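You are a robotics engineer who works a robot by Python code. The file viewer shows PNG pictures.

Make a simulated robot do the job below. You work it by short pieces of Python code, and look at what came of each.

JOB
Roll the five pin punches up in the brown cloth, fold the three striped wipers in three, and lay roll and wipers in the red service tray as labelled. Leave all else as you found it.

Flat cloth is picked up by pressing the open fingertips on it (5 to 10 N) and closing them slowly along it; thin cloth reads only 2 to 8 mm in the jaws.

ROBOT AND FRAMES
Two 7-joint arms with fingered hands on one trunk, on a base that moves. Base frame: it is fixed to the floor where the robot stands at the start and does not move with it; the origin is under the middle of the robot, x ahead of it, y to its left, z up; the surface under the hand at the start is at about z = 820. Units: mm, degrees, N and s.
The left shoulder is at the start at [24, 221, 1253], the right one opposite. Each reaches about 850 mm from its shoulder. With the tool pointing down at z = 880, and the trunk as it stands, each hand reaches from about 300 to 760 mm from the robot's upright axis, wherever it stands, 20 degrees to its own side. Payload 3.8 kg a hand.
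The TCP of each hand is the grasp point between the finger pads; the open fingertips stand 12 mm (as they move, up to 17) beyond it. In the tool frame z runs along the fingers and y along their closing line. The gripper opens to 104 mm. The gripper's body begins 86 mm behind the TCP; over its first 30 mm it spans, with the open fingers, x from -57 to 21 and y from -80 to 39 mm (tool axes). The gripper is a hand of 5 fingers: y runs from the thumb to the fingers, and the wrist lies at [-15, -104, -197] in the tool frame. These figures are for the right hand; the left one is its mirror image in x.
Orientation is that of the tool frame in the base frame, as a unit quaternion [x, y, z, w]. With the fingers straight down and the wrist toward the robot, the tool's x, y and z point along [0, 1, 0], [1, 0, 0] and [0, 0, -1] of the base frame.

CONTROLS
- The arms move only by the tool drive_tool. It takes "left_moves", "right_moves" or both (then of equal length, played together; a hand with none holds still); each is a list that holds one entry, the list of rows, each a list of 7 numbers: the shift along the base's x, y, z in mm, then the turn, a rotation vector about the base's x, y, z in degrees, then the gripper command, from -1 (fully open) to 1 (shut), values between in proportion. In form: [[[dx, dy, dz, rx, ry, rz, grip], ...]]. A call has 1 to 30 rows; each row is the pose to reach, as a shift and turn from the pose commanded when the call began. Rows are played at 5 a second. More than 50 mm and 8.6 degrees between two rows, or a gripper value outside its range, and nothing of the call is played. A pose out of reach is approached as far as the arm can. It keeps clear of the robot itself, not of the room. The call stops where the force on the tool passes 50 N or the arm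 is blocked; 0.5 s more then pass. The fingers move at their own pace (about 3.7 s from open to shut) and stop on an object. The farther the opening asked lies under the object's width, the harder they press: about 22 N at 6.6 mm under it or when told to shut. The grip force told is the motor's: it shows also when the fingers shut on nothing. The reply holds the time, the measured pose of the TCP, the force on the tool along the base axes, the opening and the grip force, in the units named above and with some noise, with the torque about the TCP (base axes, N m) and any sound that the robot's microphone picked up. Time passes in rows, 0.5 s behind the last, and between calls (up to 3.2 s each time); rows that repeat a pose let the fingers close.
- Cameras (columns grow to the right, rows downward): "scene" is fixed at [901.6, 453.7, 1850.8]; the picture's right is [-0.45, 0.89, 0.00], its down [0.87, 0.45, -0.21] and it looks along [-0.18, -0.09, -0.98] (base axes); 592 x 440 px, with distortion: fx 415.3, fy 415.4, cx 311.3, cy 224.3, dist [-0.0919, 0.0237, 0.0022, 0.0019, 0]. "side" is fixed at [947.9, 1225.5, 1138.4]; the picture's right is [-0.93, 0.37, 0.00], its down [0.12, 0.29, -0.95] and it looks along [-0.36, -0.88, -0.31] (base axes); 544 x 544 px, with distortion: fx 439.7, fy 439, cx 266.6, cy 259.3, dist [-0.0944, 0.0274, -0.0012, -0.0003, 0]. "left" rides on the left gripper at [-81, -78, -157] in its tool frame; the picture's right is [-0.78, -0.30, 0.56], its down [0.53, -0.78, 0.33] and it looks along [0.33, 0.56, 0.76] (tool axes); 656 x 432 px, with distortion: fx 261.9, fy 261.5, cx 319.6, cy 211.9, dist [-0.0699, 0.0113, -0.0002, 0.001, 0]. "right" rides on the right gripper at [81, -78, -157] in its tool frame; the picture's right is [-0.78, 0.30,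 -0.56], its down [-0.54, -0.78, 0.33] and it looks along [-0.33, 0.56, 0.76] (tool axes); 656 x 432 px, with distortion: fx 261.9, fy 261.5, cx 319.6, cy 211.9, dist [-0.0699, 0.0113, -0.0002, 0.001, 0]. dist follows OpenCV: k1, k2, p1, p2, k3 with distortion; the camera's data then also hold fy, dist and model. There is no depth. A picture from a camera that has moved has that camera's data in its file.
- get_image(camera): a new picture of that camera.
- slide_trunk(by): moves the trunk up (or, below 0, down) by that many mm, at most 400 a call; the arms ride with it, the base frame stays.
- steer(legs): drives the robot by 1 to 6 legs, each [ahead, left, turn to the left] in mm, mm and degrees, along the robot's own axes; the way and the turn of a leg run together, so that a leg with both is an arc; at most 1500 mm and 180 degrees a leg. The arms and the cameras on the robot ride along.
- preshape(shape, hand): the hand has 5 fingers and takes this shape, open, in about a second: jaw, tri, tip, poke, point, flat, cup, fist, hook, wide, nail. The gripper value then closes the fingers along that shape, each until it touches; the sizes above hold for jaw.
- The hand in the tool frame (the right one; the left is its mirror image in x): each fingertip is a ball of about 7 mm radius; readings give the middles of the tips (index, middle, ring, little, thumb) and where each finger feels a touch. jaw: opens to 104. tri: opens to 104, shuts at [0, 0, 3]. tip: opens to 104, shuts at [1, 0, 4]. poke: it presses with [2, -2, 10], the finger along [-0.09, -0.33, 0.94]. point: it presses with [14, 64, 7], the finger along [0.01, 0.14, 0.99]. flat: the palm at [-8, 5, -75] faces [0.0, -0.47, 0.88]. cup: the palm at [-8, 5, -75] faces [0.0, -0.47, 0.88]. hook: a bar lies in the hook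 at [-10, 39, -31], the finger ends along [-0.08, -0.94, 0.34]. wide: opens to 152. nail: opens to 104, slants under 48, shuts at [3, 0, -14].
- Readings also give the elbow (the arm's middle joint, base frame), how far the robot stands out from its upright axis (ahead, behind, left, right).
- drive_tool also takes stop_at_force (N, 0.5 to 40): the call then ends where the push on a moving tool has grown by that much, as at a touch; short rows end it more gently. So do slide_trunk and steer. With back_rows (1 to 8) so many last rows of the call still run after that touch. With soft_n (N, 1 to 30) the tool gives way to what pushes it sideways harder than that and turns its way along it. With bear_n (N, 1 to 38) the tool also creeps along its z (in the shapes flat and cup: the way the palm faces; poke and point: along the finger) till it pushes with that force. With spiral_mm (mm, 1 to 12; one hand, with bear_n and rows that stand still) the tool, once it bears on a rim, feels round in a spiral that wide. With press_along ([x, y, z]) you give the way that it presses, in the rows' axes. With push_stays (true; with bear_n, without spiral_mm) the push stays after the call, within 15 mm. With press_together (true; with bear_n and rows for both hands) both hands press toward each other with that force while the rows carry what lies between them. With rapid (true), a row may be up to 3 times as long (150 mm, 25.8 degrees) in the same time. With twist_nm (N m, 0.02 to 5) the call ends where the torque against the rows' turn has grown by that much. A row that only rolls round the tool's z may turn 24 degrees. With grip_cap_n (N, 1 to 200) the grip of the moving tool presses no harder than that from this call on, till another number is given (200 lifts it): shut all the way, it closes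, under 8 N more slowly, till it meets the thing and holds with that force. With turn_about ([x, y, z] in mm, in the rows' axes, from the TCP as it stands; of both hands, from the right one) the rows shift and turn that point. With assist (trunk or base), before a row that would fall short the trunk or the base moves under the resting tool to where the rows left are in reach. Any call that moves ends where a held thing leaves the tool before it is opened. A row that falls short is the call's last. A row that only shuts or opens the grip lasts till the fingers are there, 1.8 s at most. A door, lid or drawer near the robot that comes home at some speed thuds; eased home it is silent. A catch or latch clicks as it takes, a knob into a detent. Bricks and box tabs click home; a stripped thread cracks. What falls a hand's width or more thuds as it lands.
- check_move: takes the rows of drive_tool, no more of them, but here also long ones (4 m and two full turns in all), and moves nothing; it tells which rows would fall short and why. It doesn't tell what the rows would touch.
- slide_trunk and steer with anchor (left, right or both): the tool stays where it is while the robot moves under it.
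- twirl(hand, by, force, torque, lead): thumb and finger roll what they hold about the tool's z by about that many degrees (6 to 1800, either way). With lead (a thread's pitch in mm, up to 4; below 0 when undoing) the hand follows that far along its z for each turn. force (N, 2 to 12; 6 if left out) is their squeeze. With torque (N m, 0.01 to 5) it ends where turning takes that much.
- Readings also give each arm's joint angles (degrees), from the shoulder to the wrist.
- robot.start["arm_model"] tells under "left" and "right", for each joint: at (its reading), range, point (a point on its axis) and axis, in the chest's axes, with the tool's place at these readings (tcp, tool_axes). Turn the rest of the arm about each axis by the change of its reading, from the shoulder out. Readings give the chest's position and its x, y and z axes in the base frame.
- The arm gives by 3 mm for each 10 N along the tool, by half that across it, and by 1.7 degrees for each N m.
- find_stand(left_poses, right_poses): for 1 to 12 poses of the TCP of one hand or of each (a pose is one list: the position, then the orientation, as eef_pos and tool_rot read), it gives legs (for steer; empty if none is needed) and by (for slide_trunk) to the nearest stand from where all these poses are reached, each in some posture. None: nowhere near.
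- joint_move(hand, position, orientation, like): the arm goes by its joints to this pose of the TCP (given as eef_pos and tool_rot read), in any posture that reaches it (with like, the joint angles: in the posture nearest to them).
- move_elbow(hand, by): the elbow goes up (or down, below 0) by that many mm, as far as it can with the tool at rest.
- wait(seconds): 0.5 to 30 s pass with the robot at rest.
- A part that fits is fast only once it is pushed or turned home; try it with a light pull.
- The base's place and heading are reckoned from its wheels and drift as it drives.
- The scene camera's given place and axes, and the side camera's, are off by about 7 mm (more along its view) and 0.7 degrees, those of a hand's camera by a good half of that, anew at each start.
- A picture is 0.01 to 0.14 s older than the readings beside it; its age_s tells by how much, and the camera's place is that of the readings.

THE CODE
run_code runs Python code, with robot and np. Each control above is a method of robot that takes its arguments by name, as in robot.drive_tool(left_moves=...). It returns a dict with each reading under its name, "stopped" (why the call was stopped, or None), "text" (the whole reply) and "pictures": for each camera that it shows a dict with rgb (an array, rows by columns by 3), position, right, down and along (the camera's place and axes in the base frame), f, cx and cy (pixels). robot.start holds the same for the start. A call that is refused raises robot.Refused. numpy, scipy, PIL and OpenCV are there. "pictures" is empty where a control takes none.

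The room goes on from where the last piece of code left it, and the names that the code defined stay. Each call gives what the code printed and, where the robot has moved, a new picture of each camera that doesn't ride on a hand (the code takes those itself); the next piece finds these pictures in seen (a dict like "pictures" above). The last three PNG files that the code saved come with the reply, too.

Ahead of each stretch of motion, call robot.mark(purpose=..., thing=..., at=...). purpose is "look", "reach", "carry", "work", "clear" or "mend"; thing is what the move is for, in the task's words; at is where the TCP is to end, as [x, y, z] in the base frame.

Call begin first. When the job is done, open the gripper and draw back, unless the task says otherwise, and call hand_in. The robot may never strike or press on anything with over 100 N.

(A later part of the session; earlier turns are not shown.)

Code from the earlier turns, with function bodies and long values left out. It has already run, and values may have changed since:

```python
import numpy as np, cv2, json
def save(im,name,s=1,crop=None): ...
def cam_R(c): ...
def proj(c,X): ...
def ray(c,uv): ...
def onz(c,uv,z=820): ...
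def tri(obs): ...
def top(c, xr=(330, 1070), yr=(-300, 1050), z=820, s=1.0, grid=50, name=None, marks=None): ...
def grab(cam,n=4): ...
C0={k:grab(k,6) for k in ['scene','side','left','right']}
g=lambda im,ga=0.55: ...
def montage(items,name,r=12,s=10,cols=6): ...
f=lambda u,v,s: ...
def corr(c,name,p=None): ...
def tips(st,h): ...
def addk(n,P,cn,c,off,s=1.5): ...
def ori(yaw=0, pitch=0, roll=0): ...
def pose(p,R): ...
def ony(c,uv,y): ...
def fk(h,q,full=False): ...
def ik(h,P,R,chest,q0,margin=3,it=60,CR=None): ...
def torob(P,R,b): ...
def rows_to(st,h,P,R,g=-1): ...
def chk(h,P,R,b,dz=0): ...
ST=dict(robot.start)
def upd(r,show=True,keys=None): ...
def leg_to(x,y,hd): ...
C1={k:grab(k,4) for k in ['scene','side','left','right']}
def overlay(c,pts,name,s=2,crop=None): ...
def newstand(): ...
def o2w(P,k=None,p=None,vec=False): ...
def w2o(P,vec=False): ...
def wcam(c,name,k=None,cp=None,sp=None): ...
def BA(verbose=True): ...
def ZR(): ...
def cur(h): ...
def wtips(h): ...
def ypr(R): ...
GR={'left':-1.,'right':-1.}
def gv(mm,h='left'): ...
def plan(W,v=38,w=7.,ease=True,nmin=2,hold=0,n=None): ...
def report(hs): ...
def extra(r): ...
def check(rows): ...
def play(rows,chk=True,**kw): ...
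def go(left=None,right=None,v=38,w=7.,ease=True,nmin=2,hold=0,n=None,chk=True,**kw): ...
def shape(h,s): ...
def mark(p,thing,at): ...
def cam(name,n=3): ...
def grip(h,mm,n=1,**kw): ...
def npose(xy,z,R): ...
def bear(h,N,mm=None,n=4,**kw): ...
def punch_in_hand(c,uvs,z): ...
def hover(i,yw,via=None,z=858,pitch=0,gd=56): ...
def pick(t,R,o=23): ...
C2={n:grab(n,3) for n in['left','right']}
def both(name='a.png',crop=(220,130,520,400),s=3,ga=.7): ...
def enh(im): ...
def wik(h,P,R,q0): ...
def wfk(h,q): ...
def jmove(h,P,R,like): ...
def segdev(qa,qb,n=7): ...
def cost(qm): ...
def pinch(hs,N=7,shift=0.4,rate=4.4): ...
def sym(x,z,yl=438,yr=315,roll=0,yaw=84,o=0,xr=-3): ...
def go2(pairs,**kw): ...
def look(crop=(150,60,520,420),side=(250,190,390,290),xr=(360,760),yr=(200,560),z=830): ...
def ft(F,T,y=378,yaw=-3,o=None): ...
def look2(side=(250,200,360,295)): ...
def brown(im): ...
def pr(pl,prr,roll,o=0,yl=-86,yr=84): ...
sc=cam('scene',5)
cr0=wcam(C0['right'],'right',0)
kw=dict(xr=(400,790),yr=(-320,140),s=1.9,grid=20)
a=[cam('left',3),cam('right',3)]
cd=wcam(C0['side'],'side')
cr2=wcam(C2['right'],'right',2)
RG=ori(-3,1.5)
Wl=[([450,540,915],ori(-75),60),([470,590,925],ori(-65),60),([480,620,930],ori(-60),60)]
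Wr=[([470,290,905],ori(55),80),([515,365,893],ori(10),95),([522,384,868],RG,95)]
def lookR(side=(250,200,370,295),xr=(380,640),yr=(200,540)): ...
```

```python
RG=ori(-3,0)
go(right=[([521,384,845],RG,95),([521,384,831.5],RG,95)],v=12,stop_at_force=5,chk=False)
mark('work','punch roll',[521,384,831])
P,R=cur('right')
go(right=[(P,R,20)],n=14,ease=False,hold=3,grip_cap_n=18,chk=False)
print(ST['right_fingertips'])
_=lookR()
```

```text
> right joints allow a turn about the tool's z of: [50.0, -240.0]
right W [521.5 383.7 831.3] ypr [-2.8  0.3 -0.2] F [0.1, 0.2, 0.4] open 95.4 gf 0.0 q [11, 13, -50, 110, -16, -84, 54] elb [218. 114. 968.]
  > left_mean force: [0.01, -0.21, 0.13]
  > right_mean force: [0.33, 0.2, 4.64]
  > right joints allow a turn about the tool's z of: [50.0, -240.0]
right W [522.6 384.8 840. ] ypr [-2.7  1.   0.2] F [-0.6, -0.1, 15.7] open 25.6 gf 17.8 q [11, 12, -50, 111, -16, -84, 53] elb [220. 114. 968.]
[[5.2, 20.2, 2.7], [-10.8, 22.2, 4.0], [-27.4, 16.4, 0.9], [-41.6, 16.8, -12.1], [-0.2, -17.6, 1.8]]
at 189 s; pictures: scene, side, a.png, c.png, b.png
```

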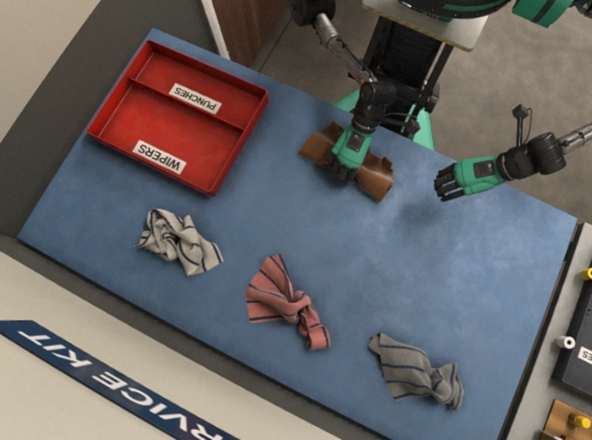

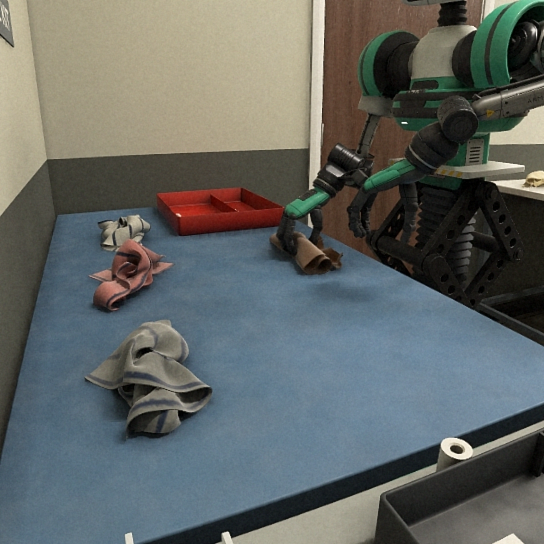

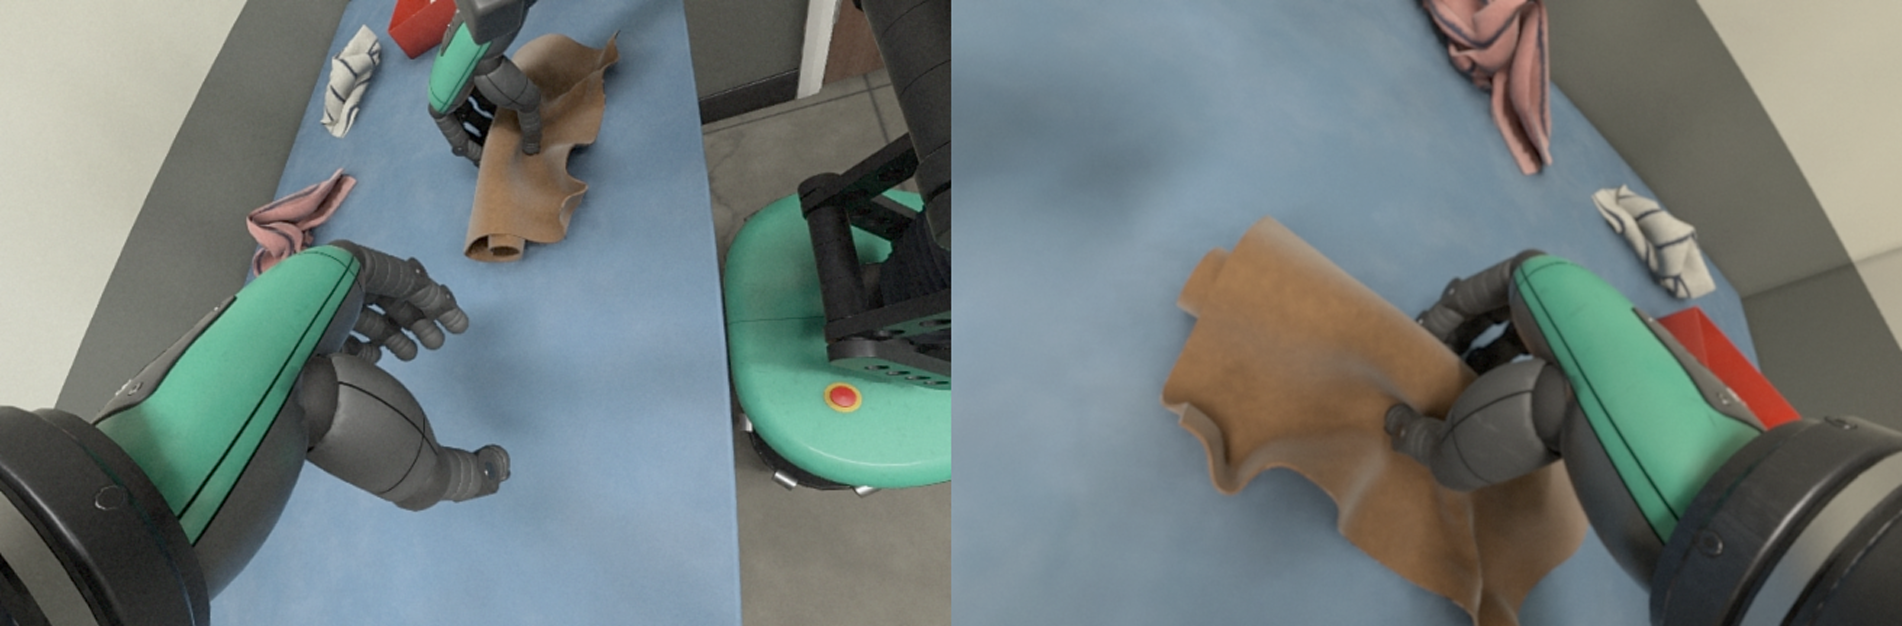

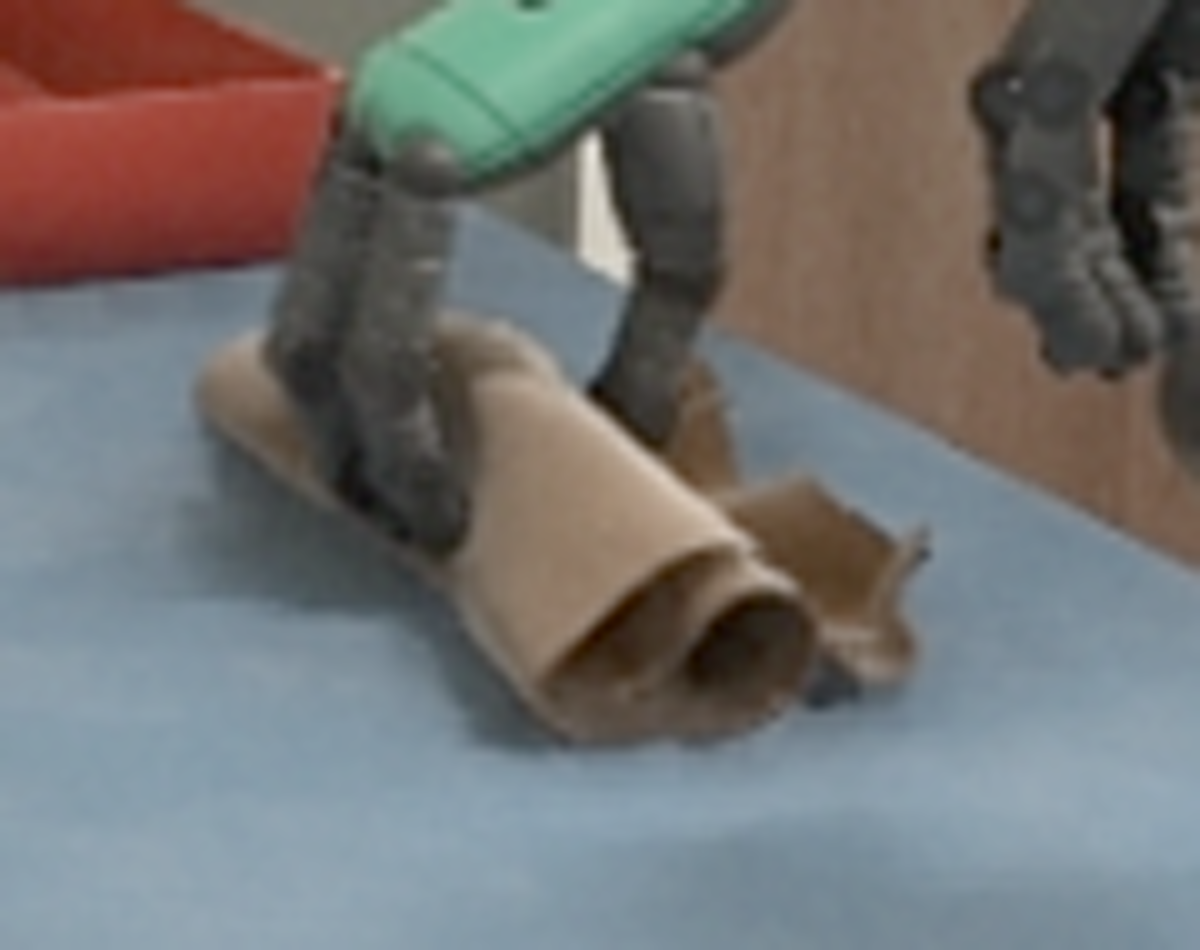

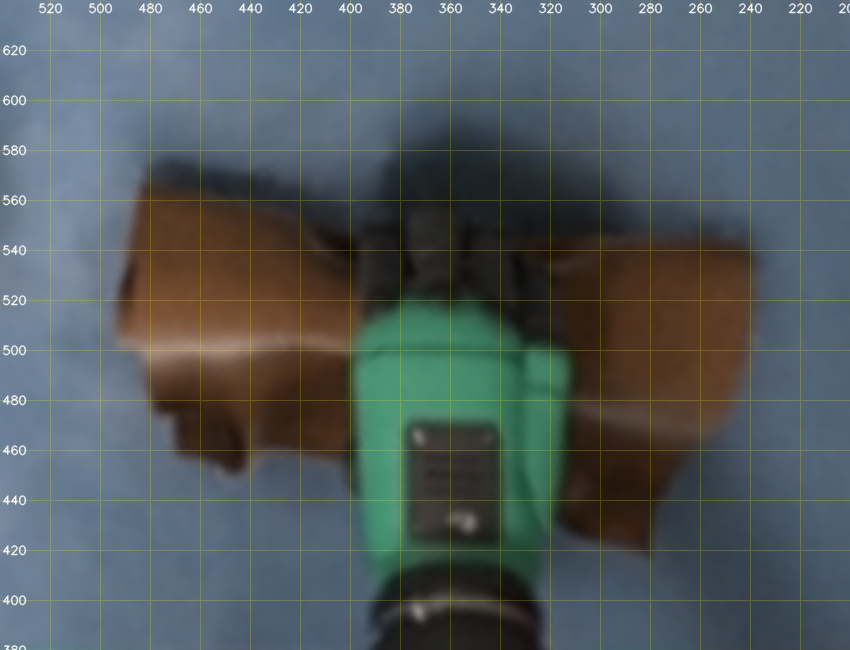

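```python
import inspect
a,cs_,sc=lookR()
report(['left','right']); print(wtips('right'))
```

```text
left W [479.  620.4 930.1] ypr [-60.2   0.    0.1] F [0.1, -0.3, 0.1] open 60.5 gf 0.1 q [18, 91, -39, 128, 95, -37, -32] elb [ 180.  889. 1243.]
right W [522.6 384.8 840. ] ypr [-2.7  1.   0.2] F [-0.6, -0.1, 15.7] open 25.6 gf 17.8 q [11, 12, -50, 111, -16, -84, 53] elb [220. 114. 968.]
[[543.1 389.1 837.7]
 [544.4 373.  836.3]
 [537.8 356.7 839.3]
 [537.3 342.5 852.3]
 [505.1 385.5 837.9]]
at 189 s; pictures: a.png, c.png, b.png
```

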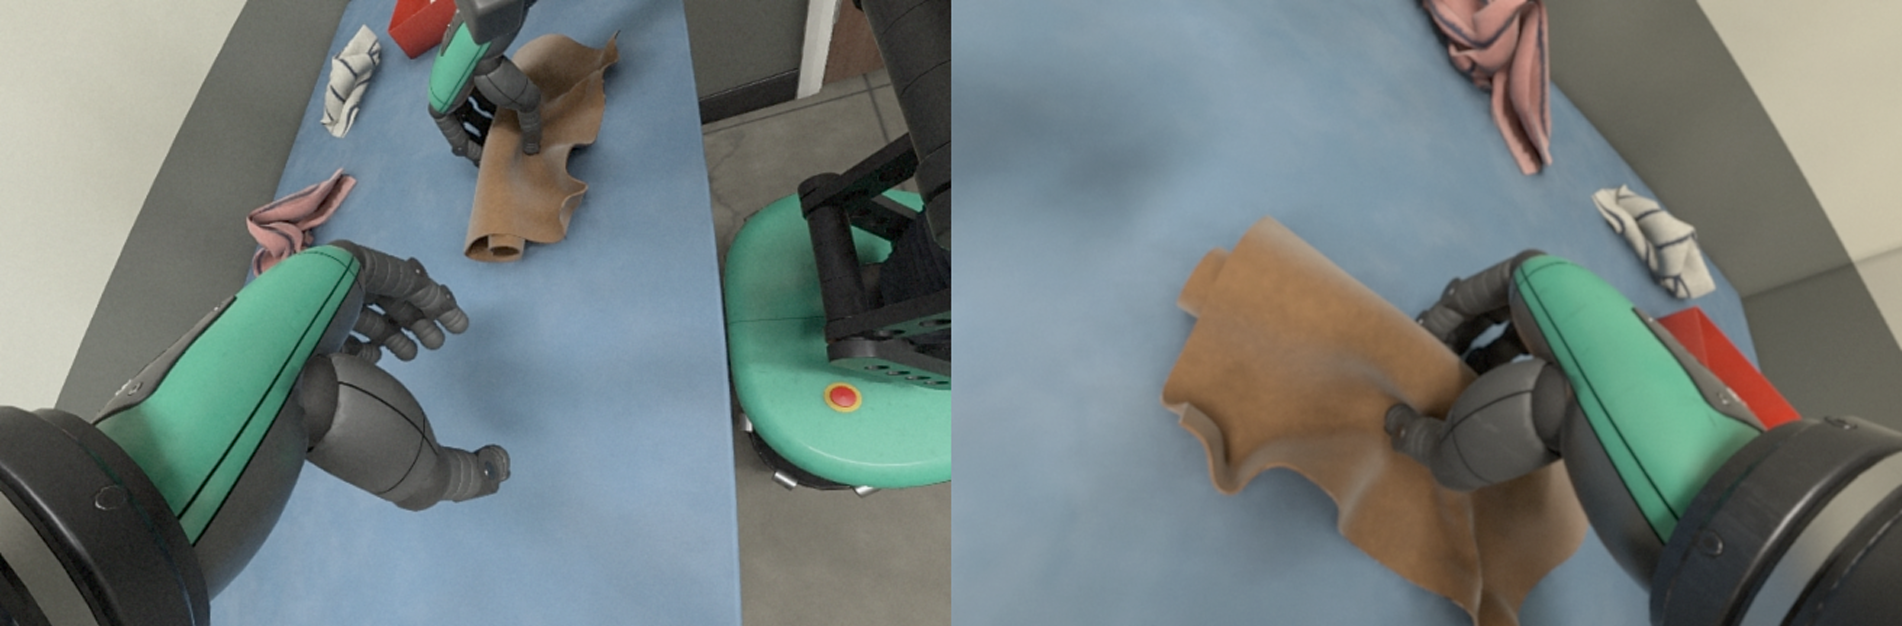

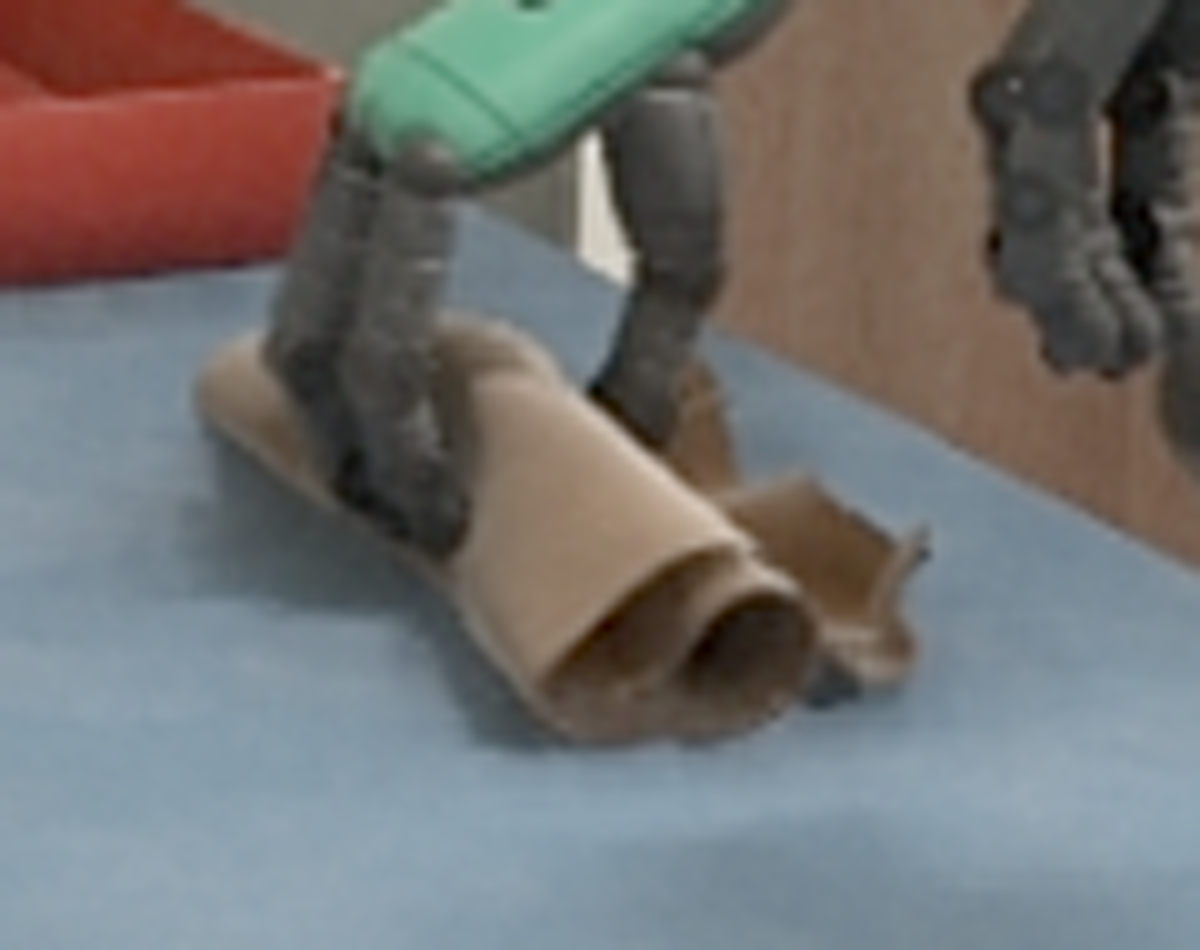

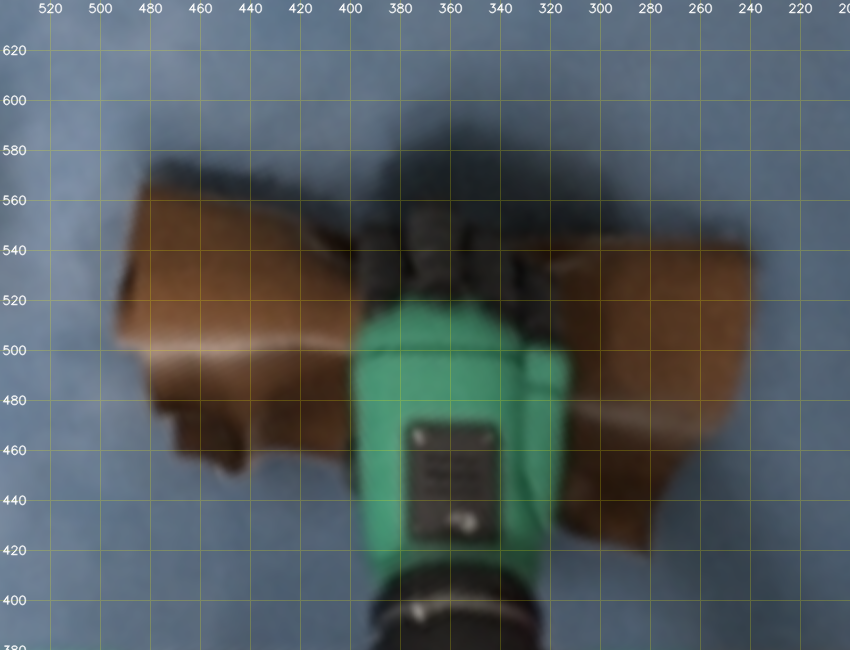

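```python
mark('work','brown cloth with the pin punches',[522.6,384.8,862])
g0=gv(0,'right')
rows=[[0,0,z,0,0,0,g0] for z in (3,6,9,13,17,21,25,29,31,31,31)]
r=upd(robot.drive_tool(right_moves=[rows],grip_cap_n=18),True); GR['right']=g0
report(['right']); print(wtips('right'))
a,cs_,sc=lookR()
```

```text
clock: 191.7
left_eef_pos: [475.5, 618.8, 929.6]
left_tool_rot: [0.965, 0.263, 0.0, 0.0]
left_wrist_force: [0.1, 0.0, 0.3]
left_mean force: [0.01, -0.17, 0.08]
left_ft_torque: [0.0, 0.03, 0.0]
left_opening: 60.5
left_grasp_force: 0.2
left_shape: jaw
left_fingertips: [[-6.4, 37.6, 3.6], [10.7, 37.3, 4.0], [28.8, 38.0, 0.7], [43.6, 40.0, -12.1], [-0.2, -38.1, 2.9]]
left_joint angles: [17.9, 90.6, -39.3, 127.5, 95.2, -37.1, -32.5]
left_elbow: [179.9, 889.1, 1242.9]
right_eef_pos: [520.3, 382.2, 862.7]
right_tool_rot: [0.72, 0.694, 0.001, 0.002]
right_wrist_force: [0.1, 0.5, -5.6]
right_mean force: [0.13, 0.32, -5.41]
right_ft_torque: [-0.01, 0.01, -0.03]
right_opening: 15.1
right_grasp_force: 18.0
right_shape: jaw
right_fingertips: [[6.9, 15.8, 3.7], [-12.3, 18.7, 6.3], [-27.5, 10.9, 1.9], [-42.6, 12.4, -12.1], [1.4, -14.6, 3.4]]
right_touch: [[10.0, 15.7, 11.3], -, -, -, -]
right_joint angles: [12.1, 11.7, -49.2, 114.5, -14.7, -88.6, 51.3]
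right_elbow: [224.0, 117.9, 969.1]
right joints allow a turn about the tool's z of: [50.0, -250.0]
trunk travel left (down, up): [-325.0, 132.0]
robot x, y, heading: [133.5, 374.6, 0.6]
stands out: [440.0, 360.0, 580.0, 360.0]
chest position: [117.2, 375.7, 1253.9]
chest axes: [[0.9989, 0.0054, -0.0476], [-0.0055, 1.0, -0.0001], [0.0476, 0.0004, 0.9989]]
right W [522.  383.3 862.7] ypr [-2.8  0.2 -0.1] F [0.1, 0.5, -5.6] open 15.1 gf 18.0 q [12, 12, -49, 114, -15, -89, 51] elb [224. 118. 969.]
[[538.2 389.4 859.1]
 [540.1 370.1 856.5]
 [531.6 355.3 860.9]
 [532.2 340.2 874.9]
 [507.5 385.5 859.2]]
at 192 s; pictures: scene, side, a.png, c.png, b.png
```

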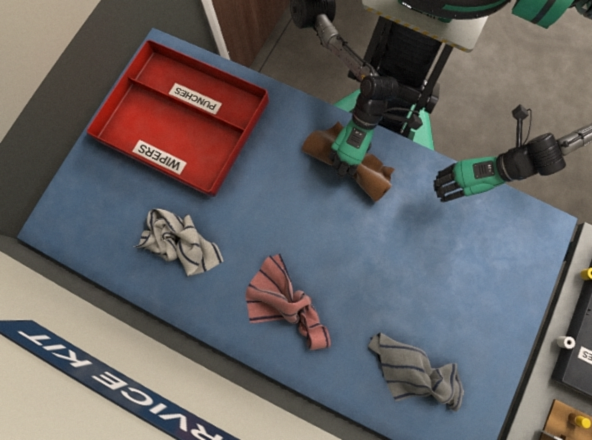

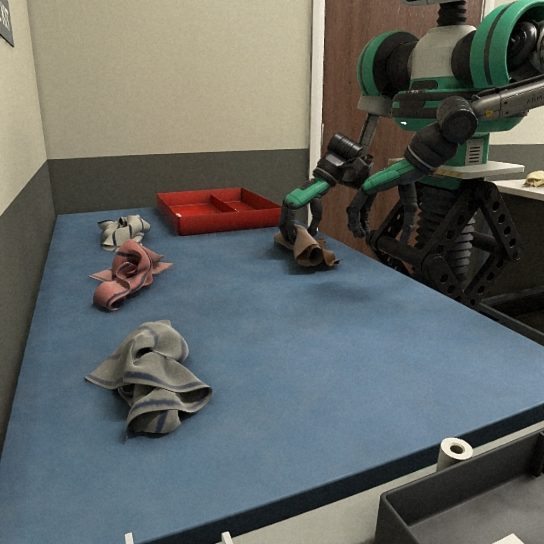

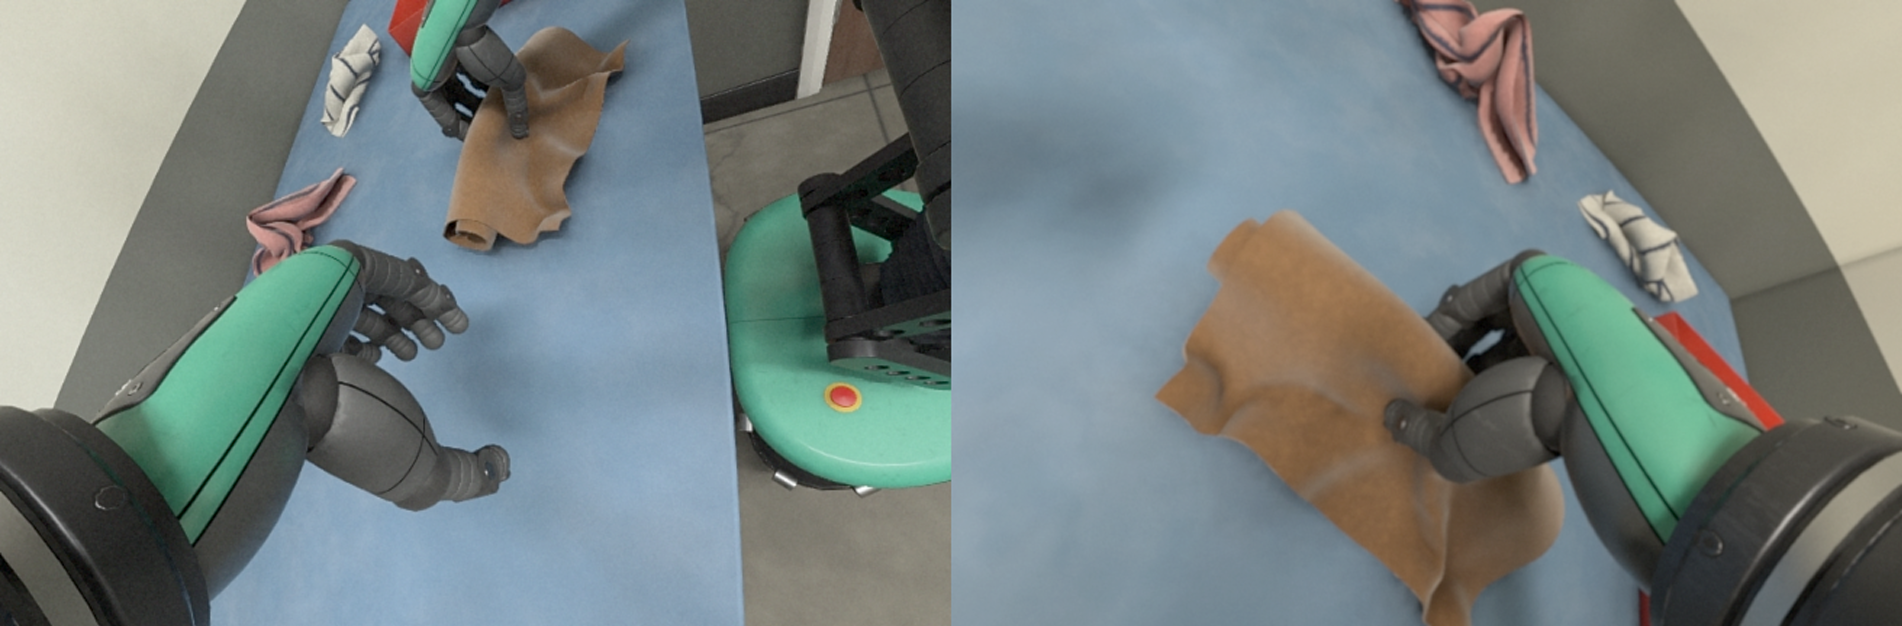

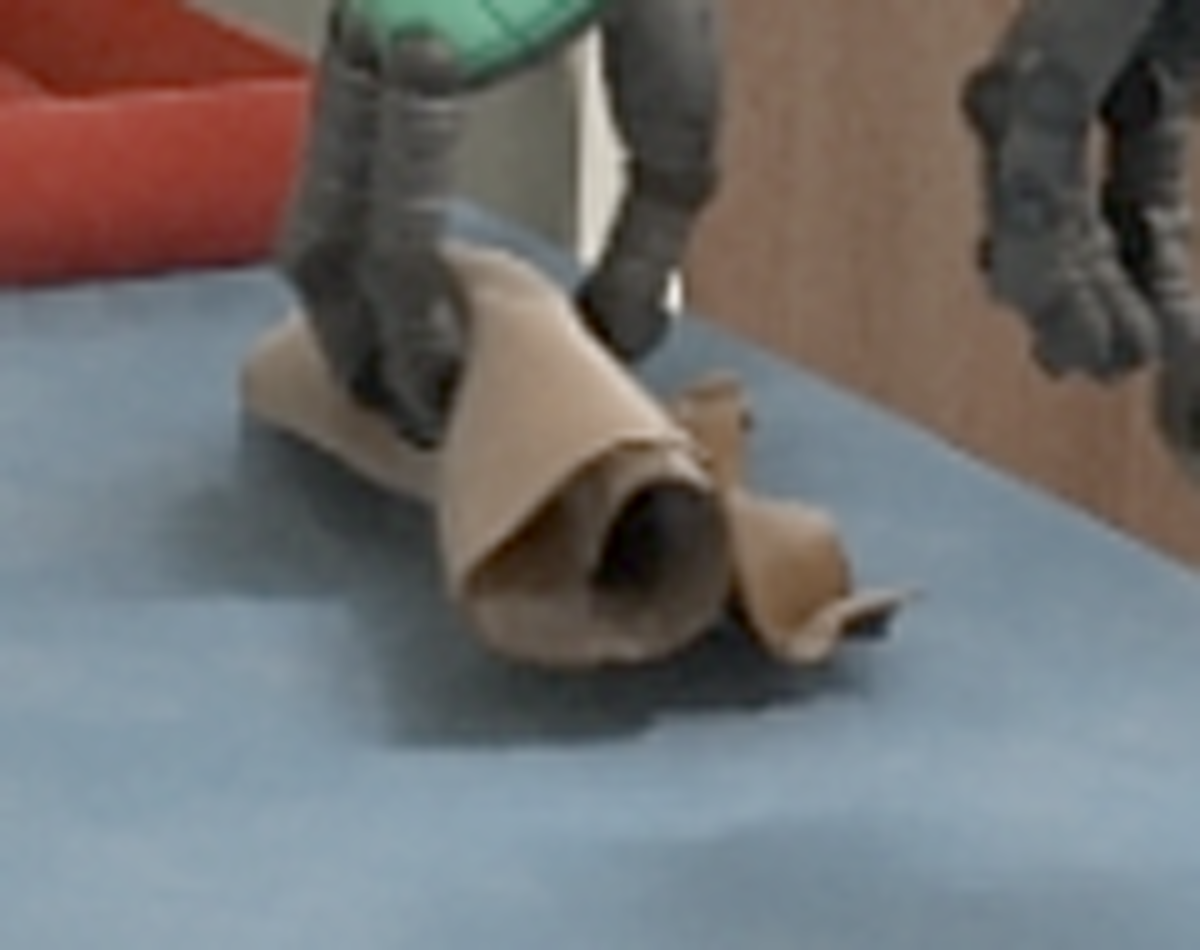

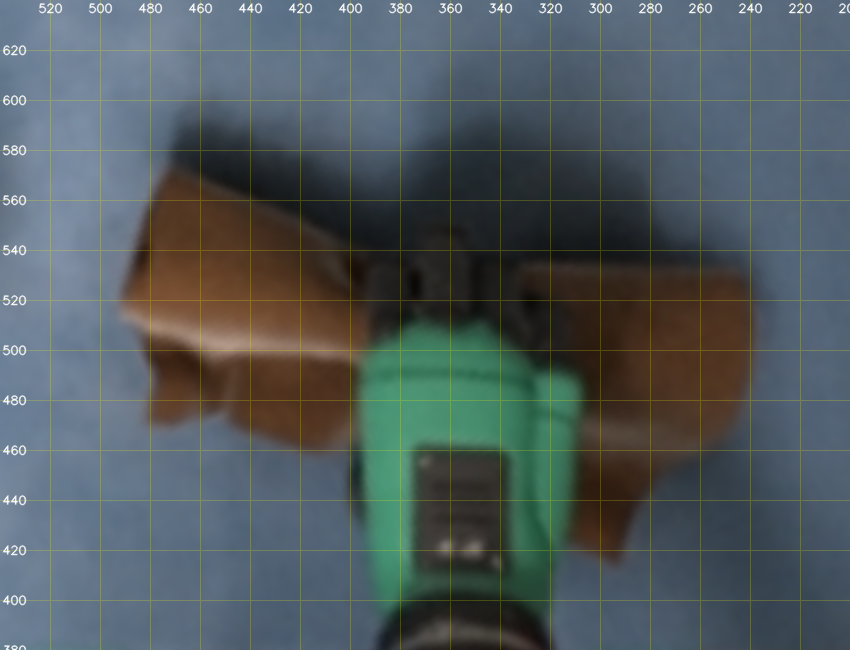

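```python
mark('carry','brown roll with the pin punches',[575,225,950])
go(right=[([530,372,900],ori(0,10),None),([575,225,950],ori(6,35),None)],v=26,w=5,hold=1)
print(wtips('right'))
a,cs_,sc=lookR(side=(220,150,360,270),xr=(400,700),yr=(20,400))
```

```text
> right joints allow a turn about the tool's z of: [90.0, -50.0]
right W [574.4 224.5 950.2] ypr [ 6.  35.   0.1] F [0.1, 0.5, -4.5] open 13.3 gf 17.5 q [-3, 52, -33, 134, -26, -50, 69] elb [ 164.  -64. 1056.]
[[588.9 231.5 954.9]
 [591.1 214.9 955.6]
 [584.9 197.4 954.1]
 [580.4 181.6 966. ]
 [564.3 224.8 939.1]]
at 195 s; pictures: scene, side, a.png, c.png, b.png
```

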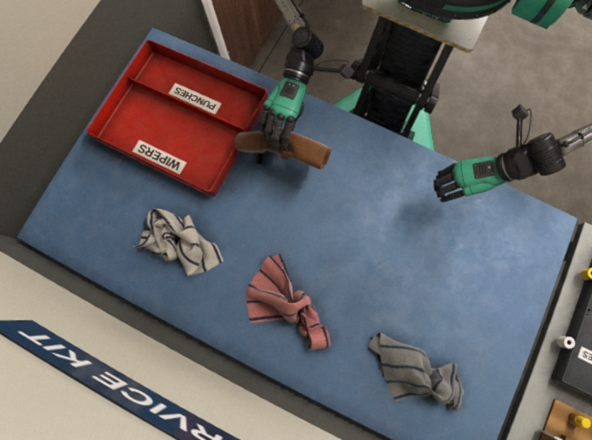

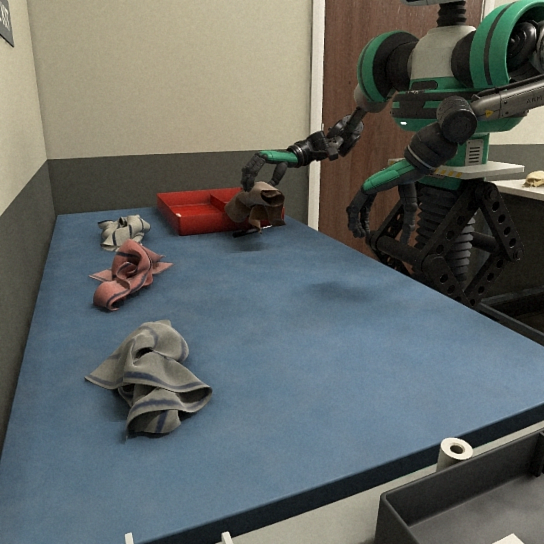

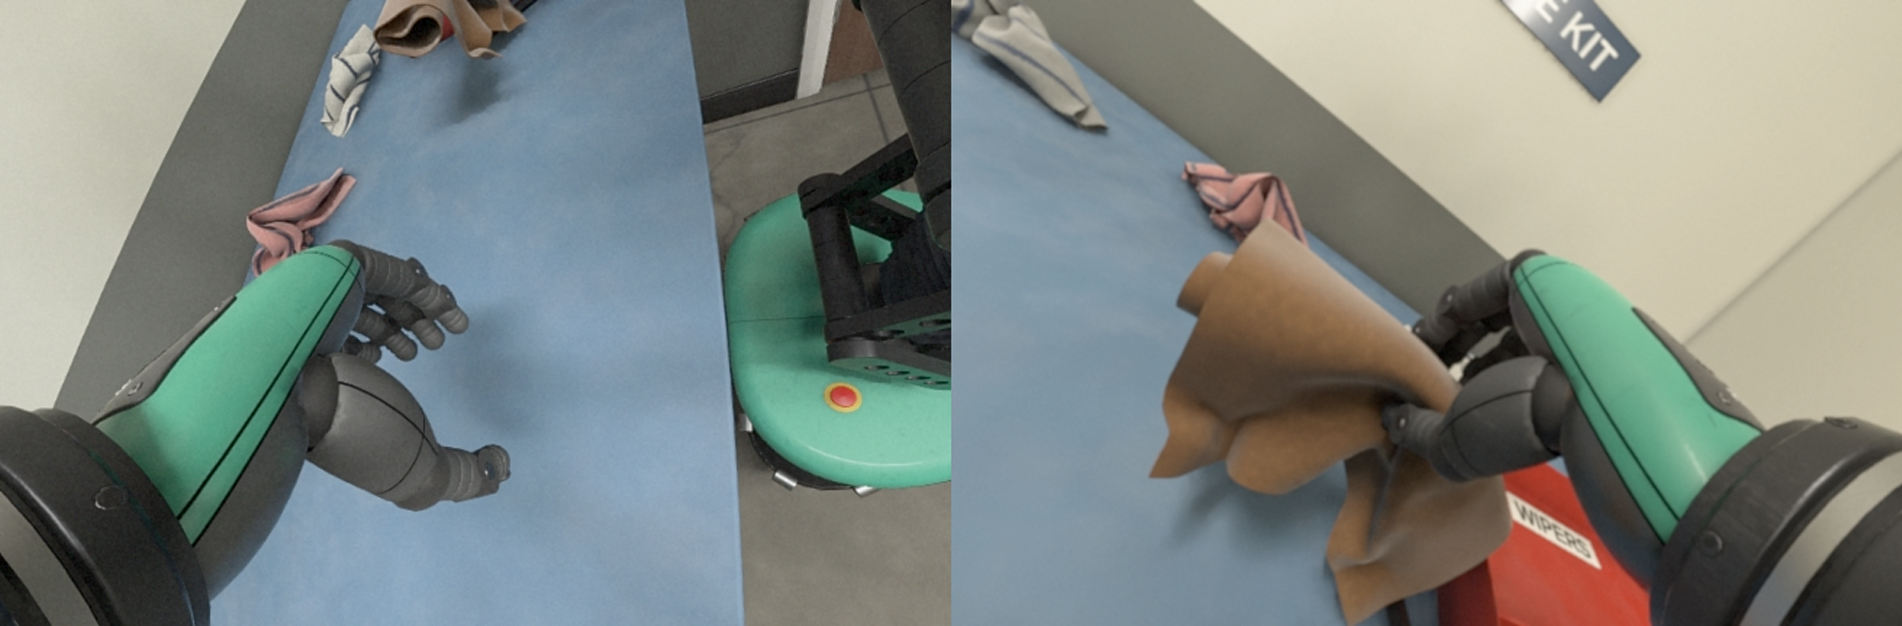

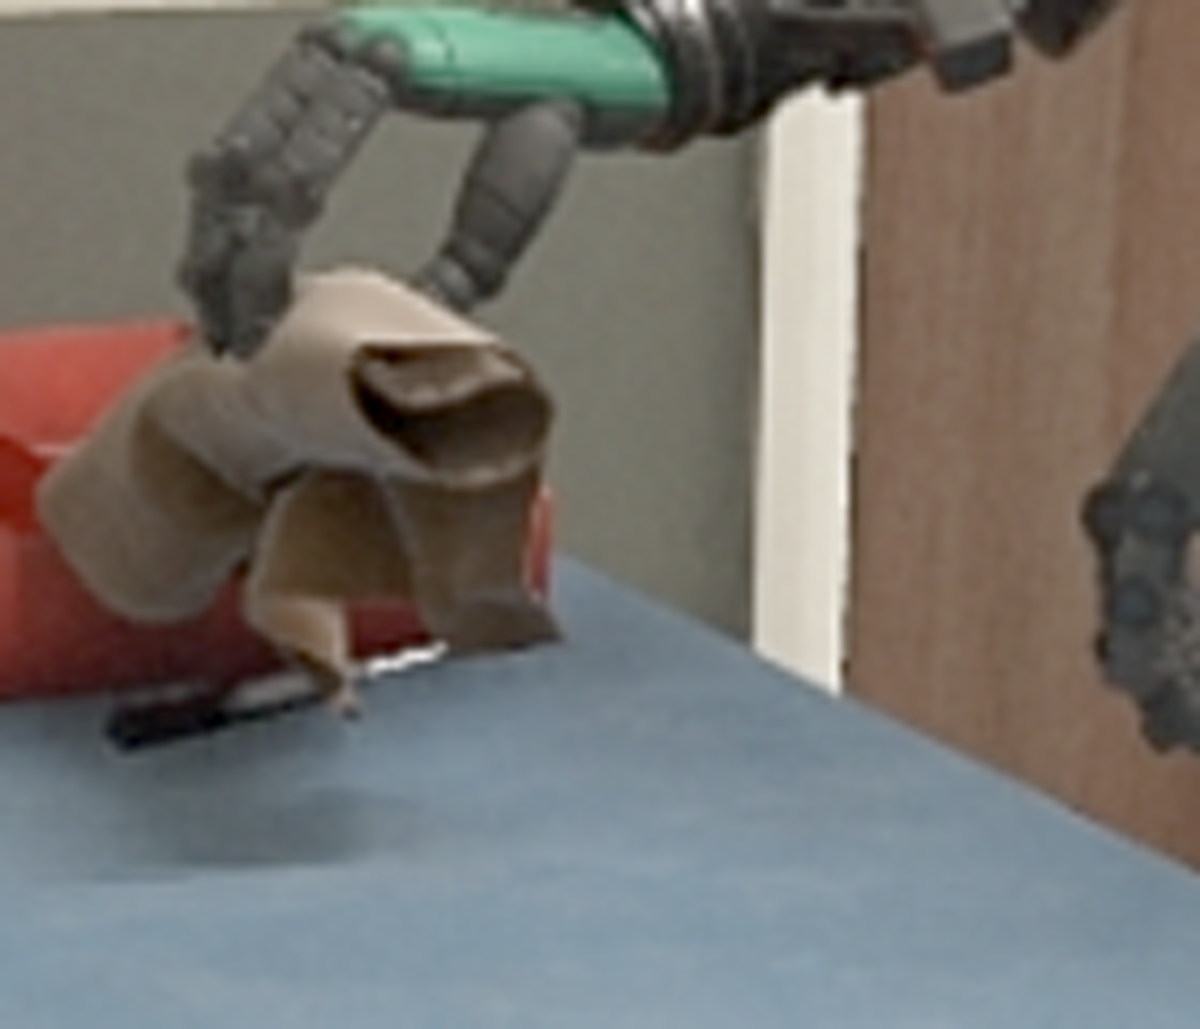

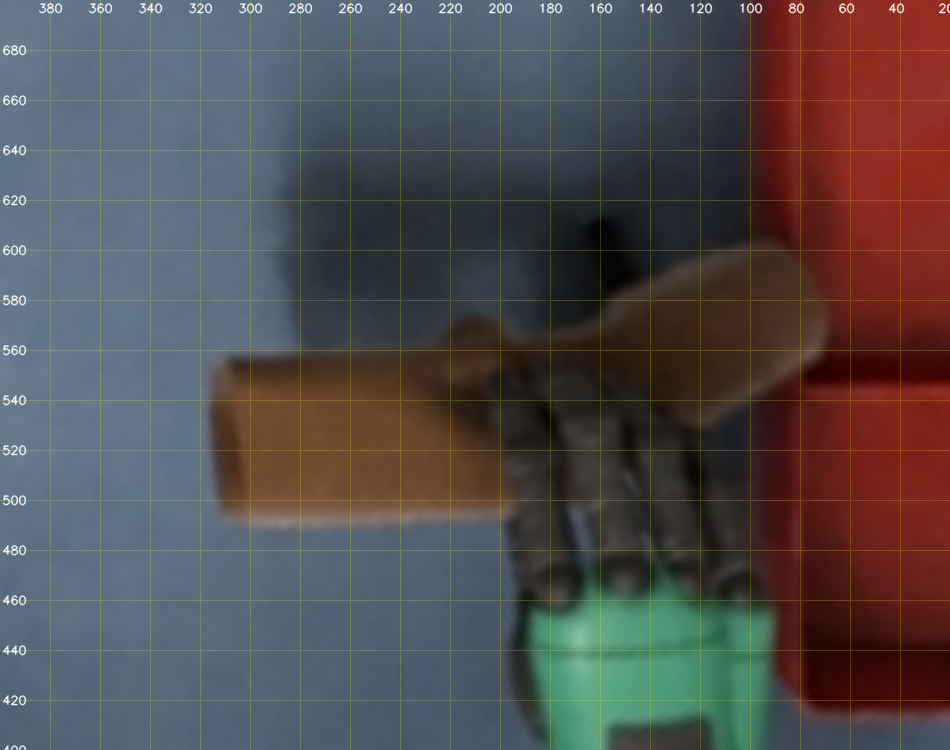

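```python
sc=cam('scene',8); cs_=cam('side',8); cl=cam('left',4); cr=cam('right',4)
save(g(sc['rgb'],.55),'a.png',8,crop=(205,90,355,210))
save(g(cs_['rgb'],.5),'b.png',12,crop=(205,165,305,255))
save(np.vstack([cv2.resize(g(cl['rgb'],.55)[0:100,230:430],None,fx=6,fy=6,interpolation=cv2.INTER_CUBIC),cv2.resize(g(cr['rgb'],.55)[132:432,100:500],None,fx=3,fy=3,interpolation=cv2.INTER_CUBIC)]),'c.png')
print(ST['right_ft_torque'],ST['right_fingertips'],ST.get('right_touch'))
```

```text
[-0.02, 0.07, -0.06] [[5.5, 15.1, 4.8], [-11.2, 15.9, 4.5], [-28.0, 8.5, 1.1], [-43.2, 10.3, -12.1], [1.4, -14.6, 3.4]] [[10.0, 15.7, 11.3], None, None, None, None]
at 195 s; pictures: a.png, b.png, c.png
```

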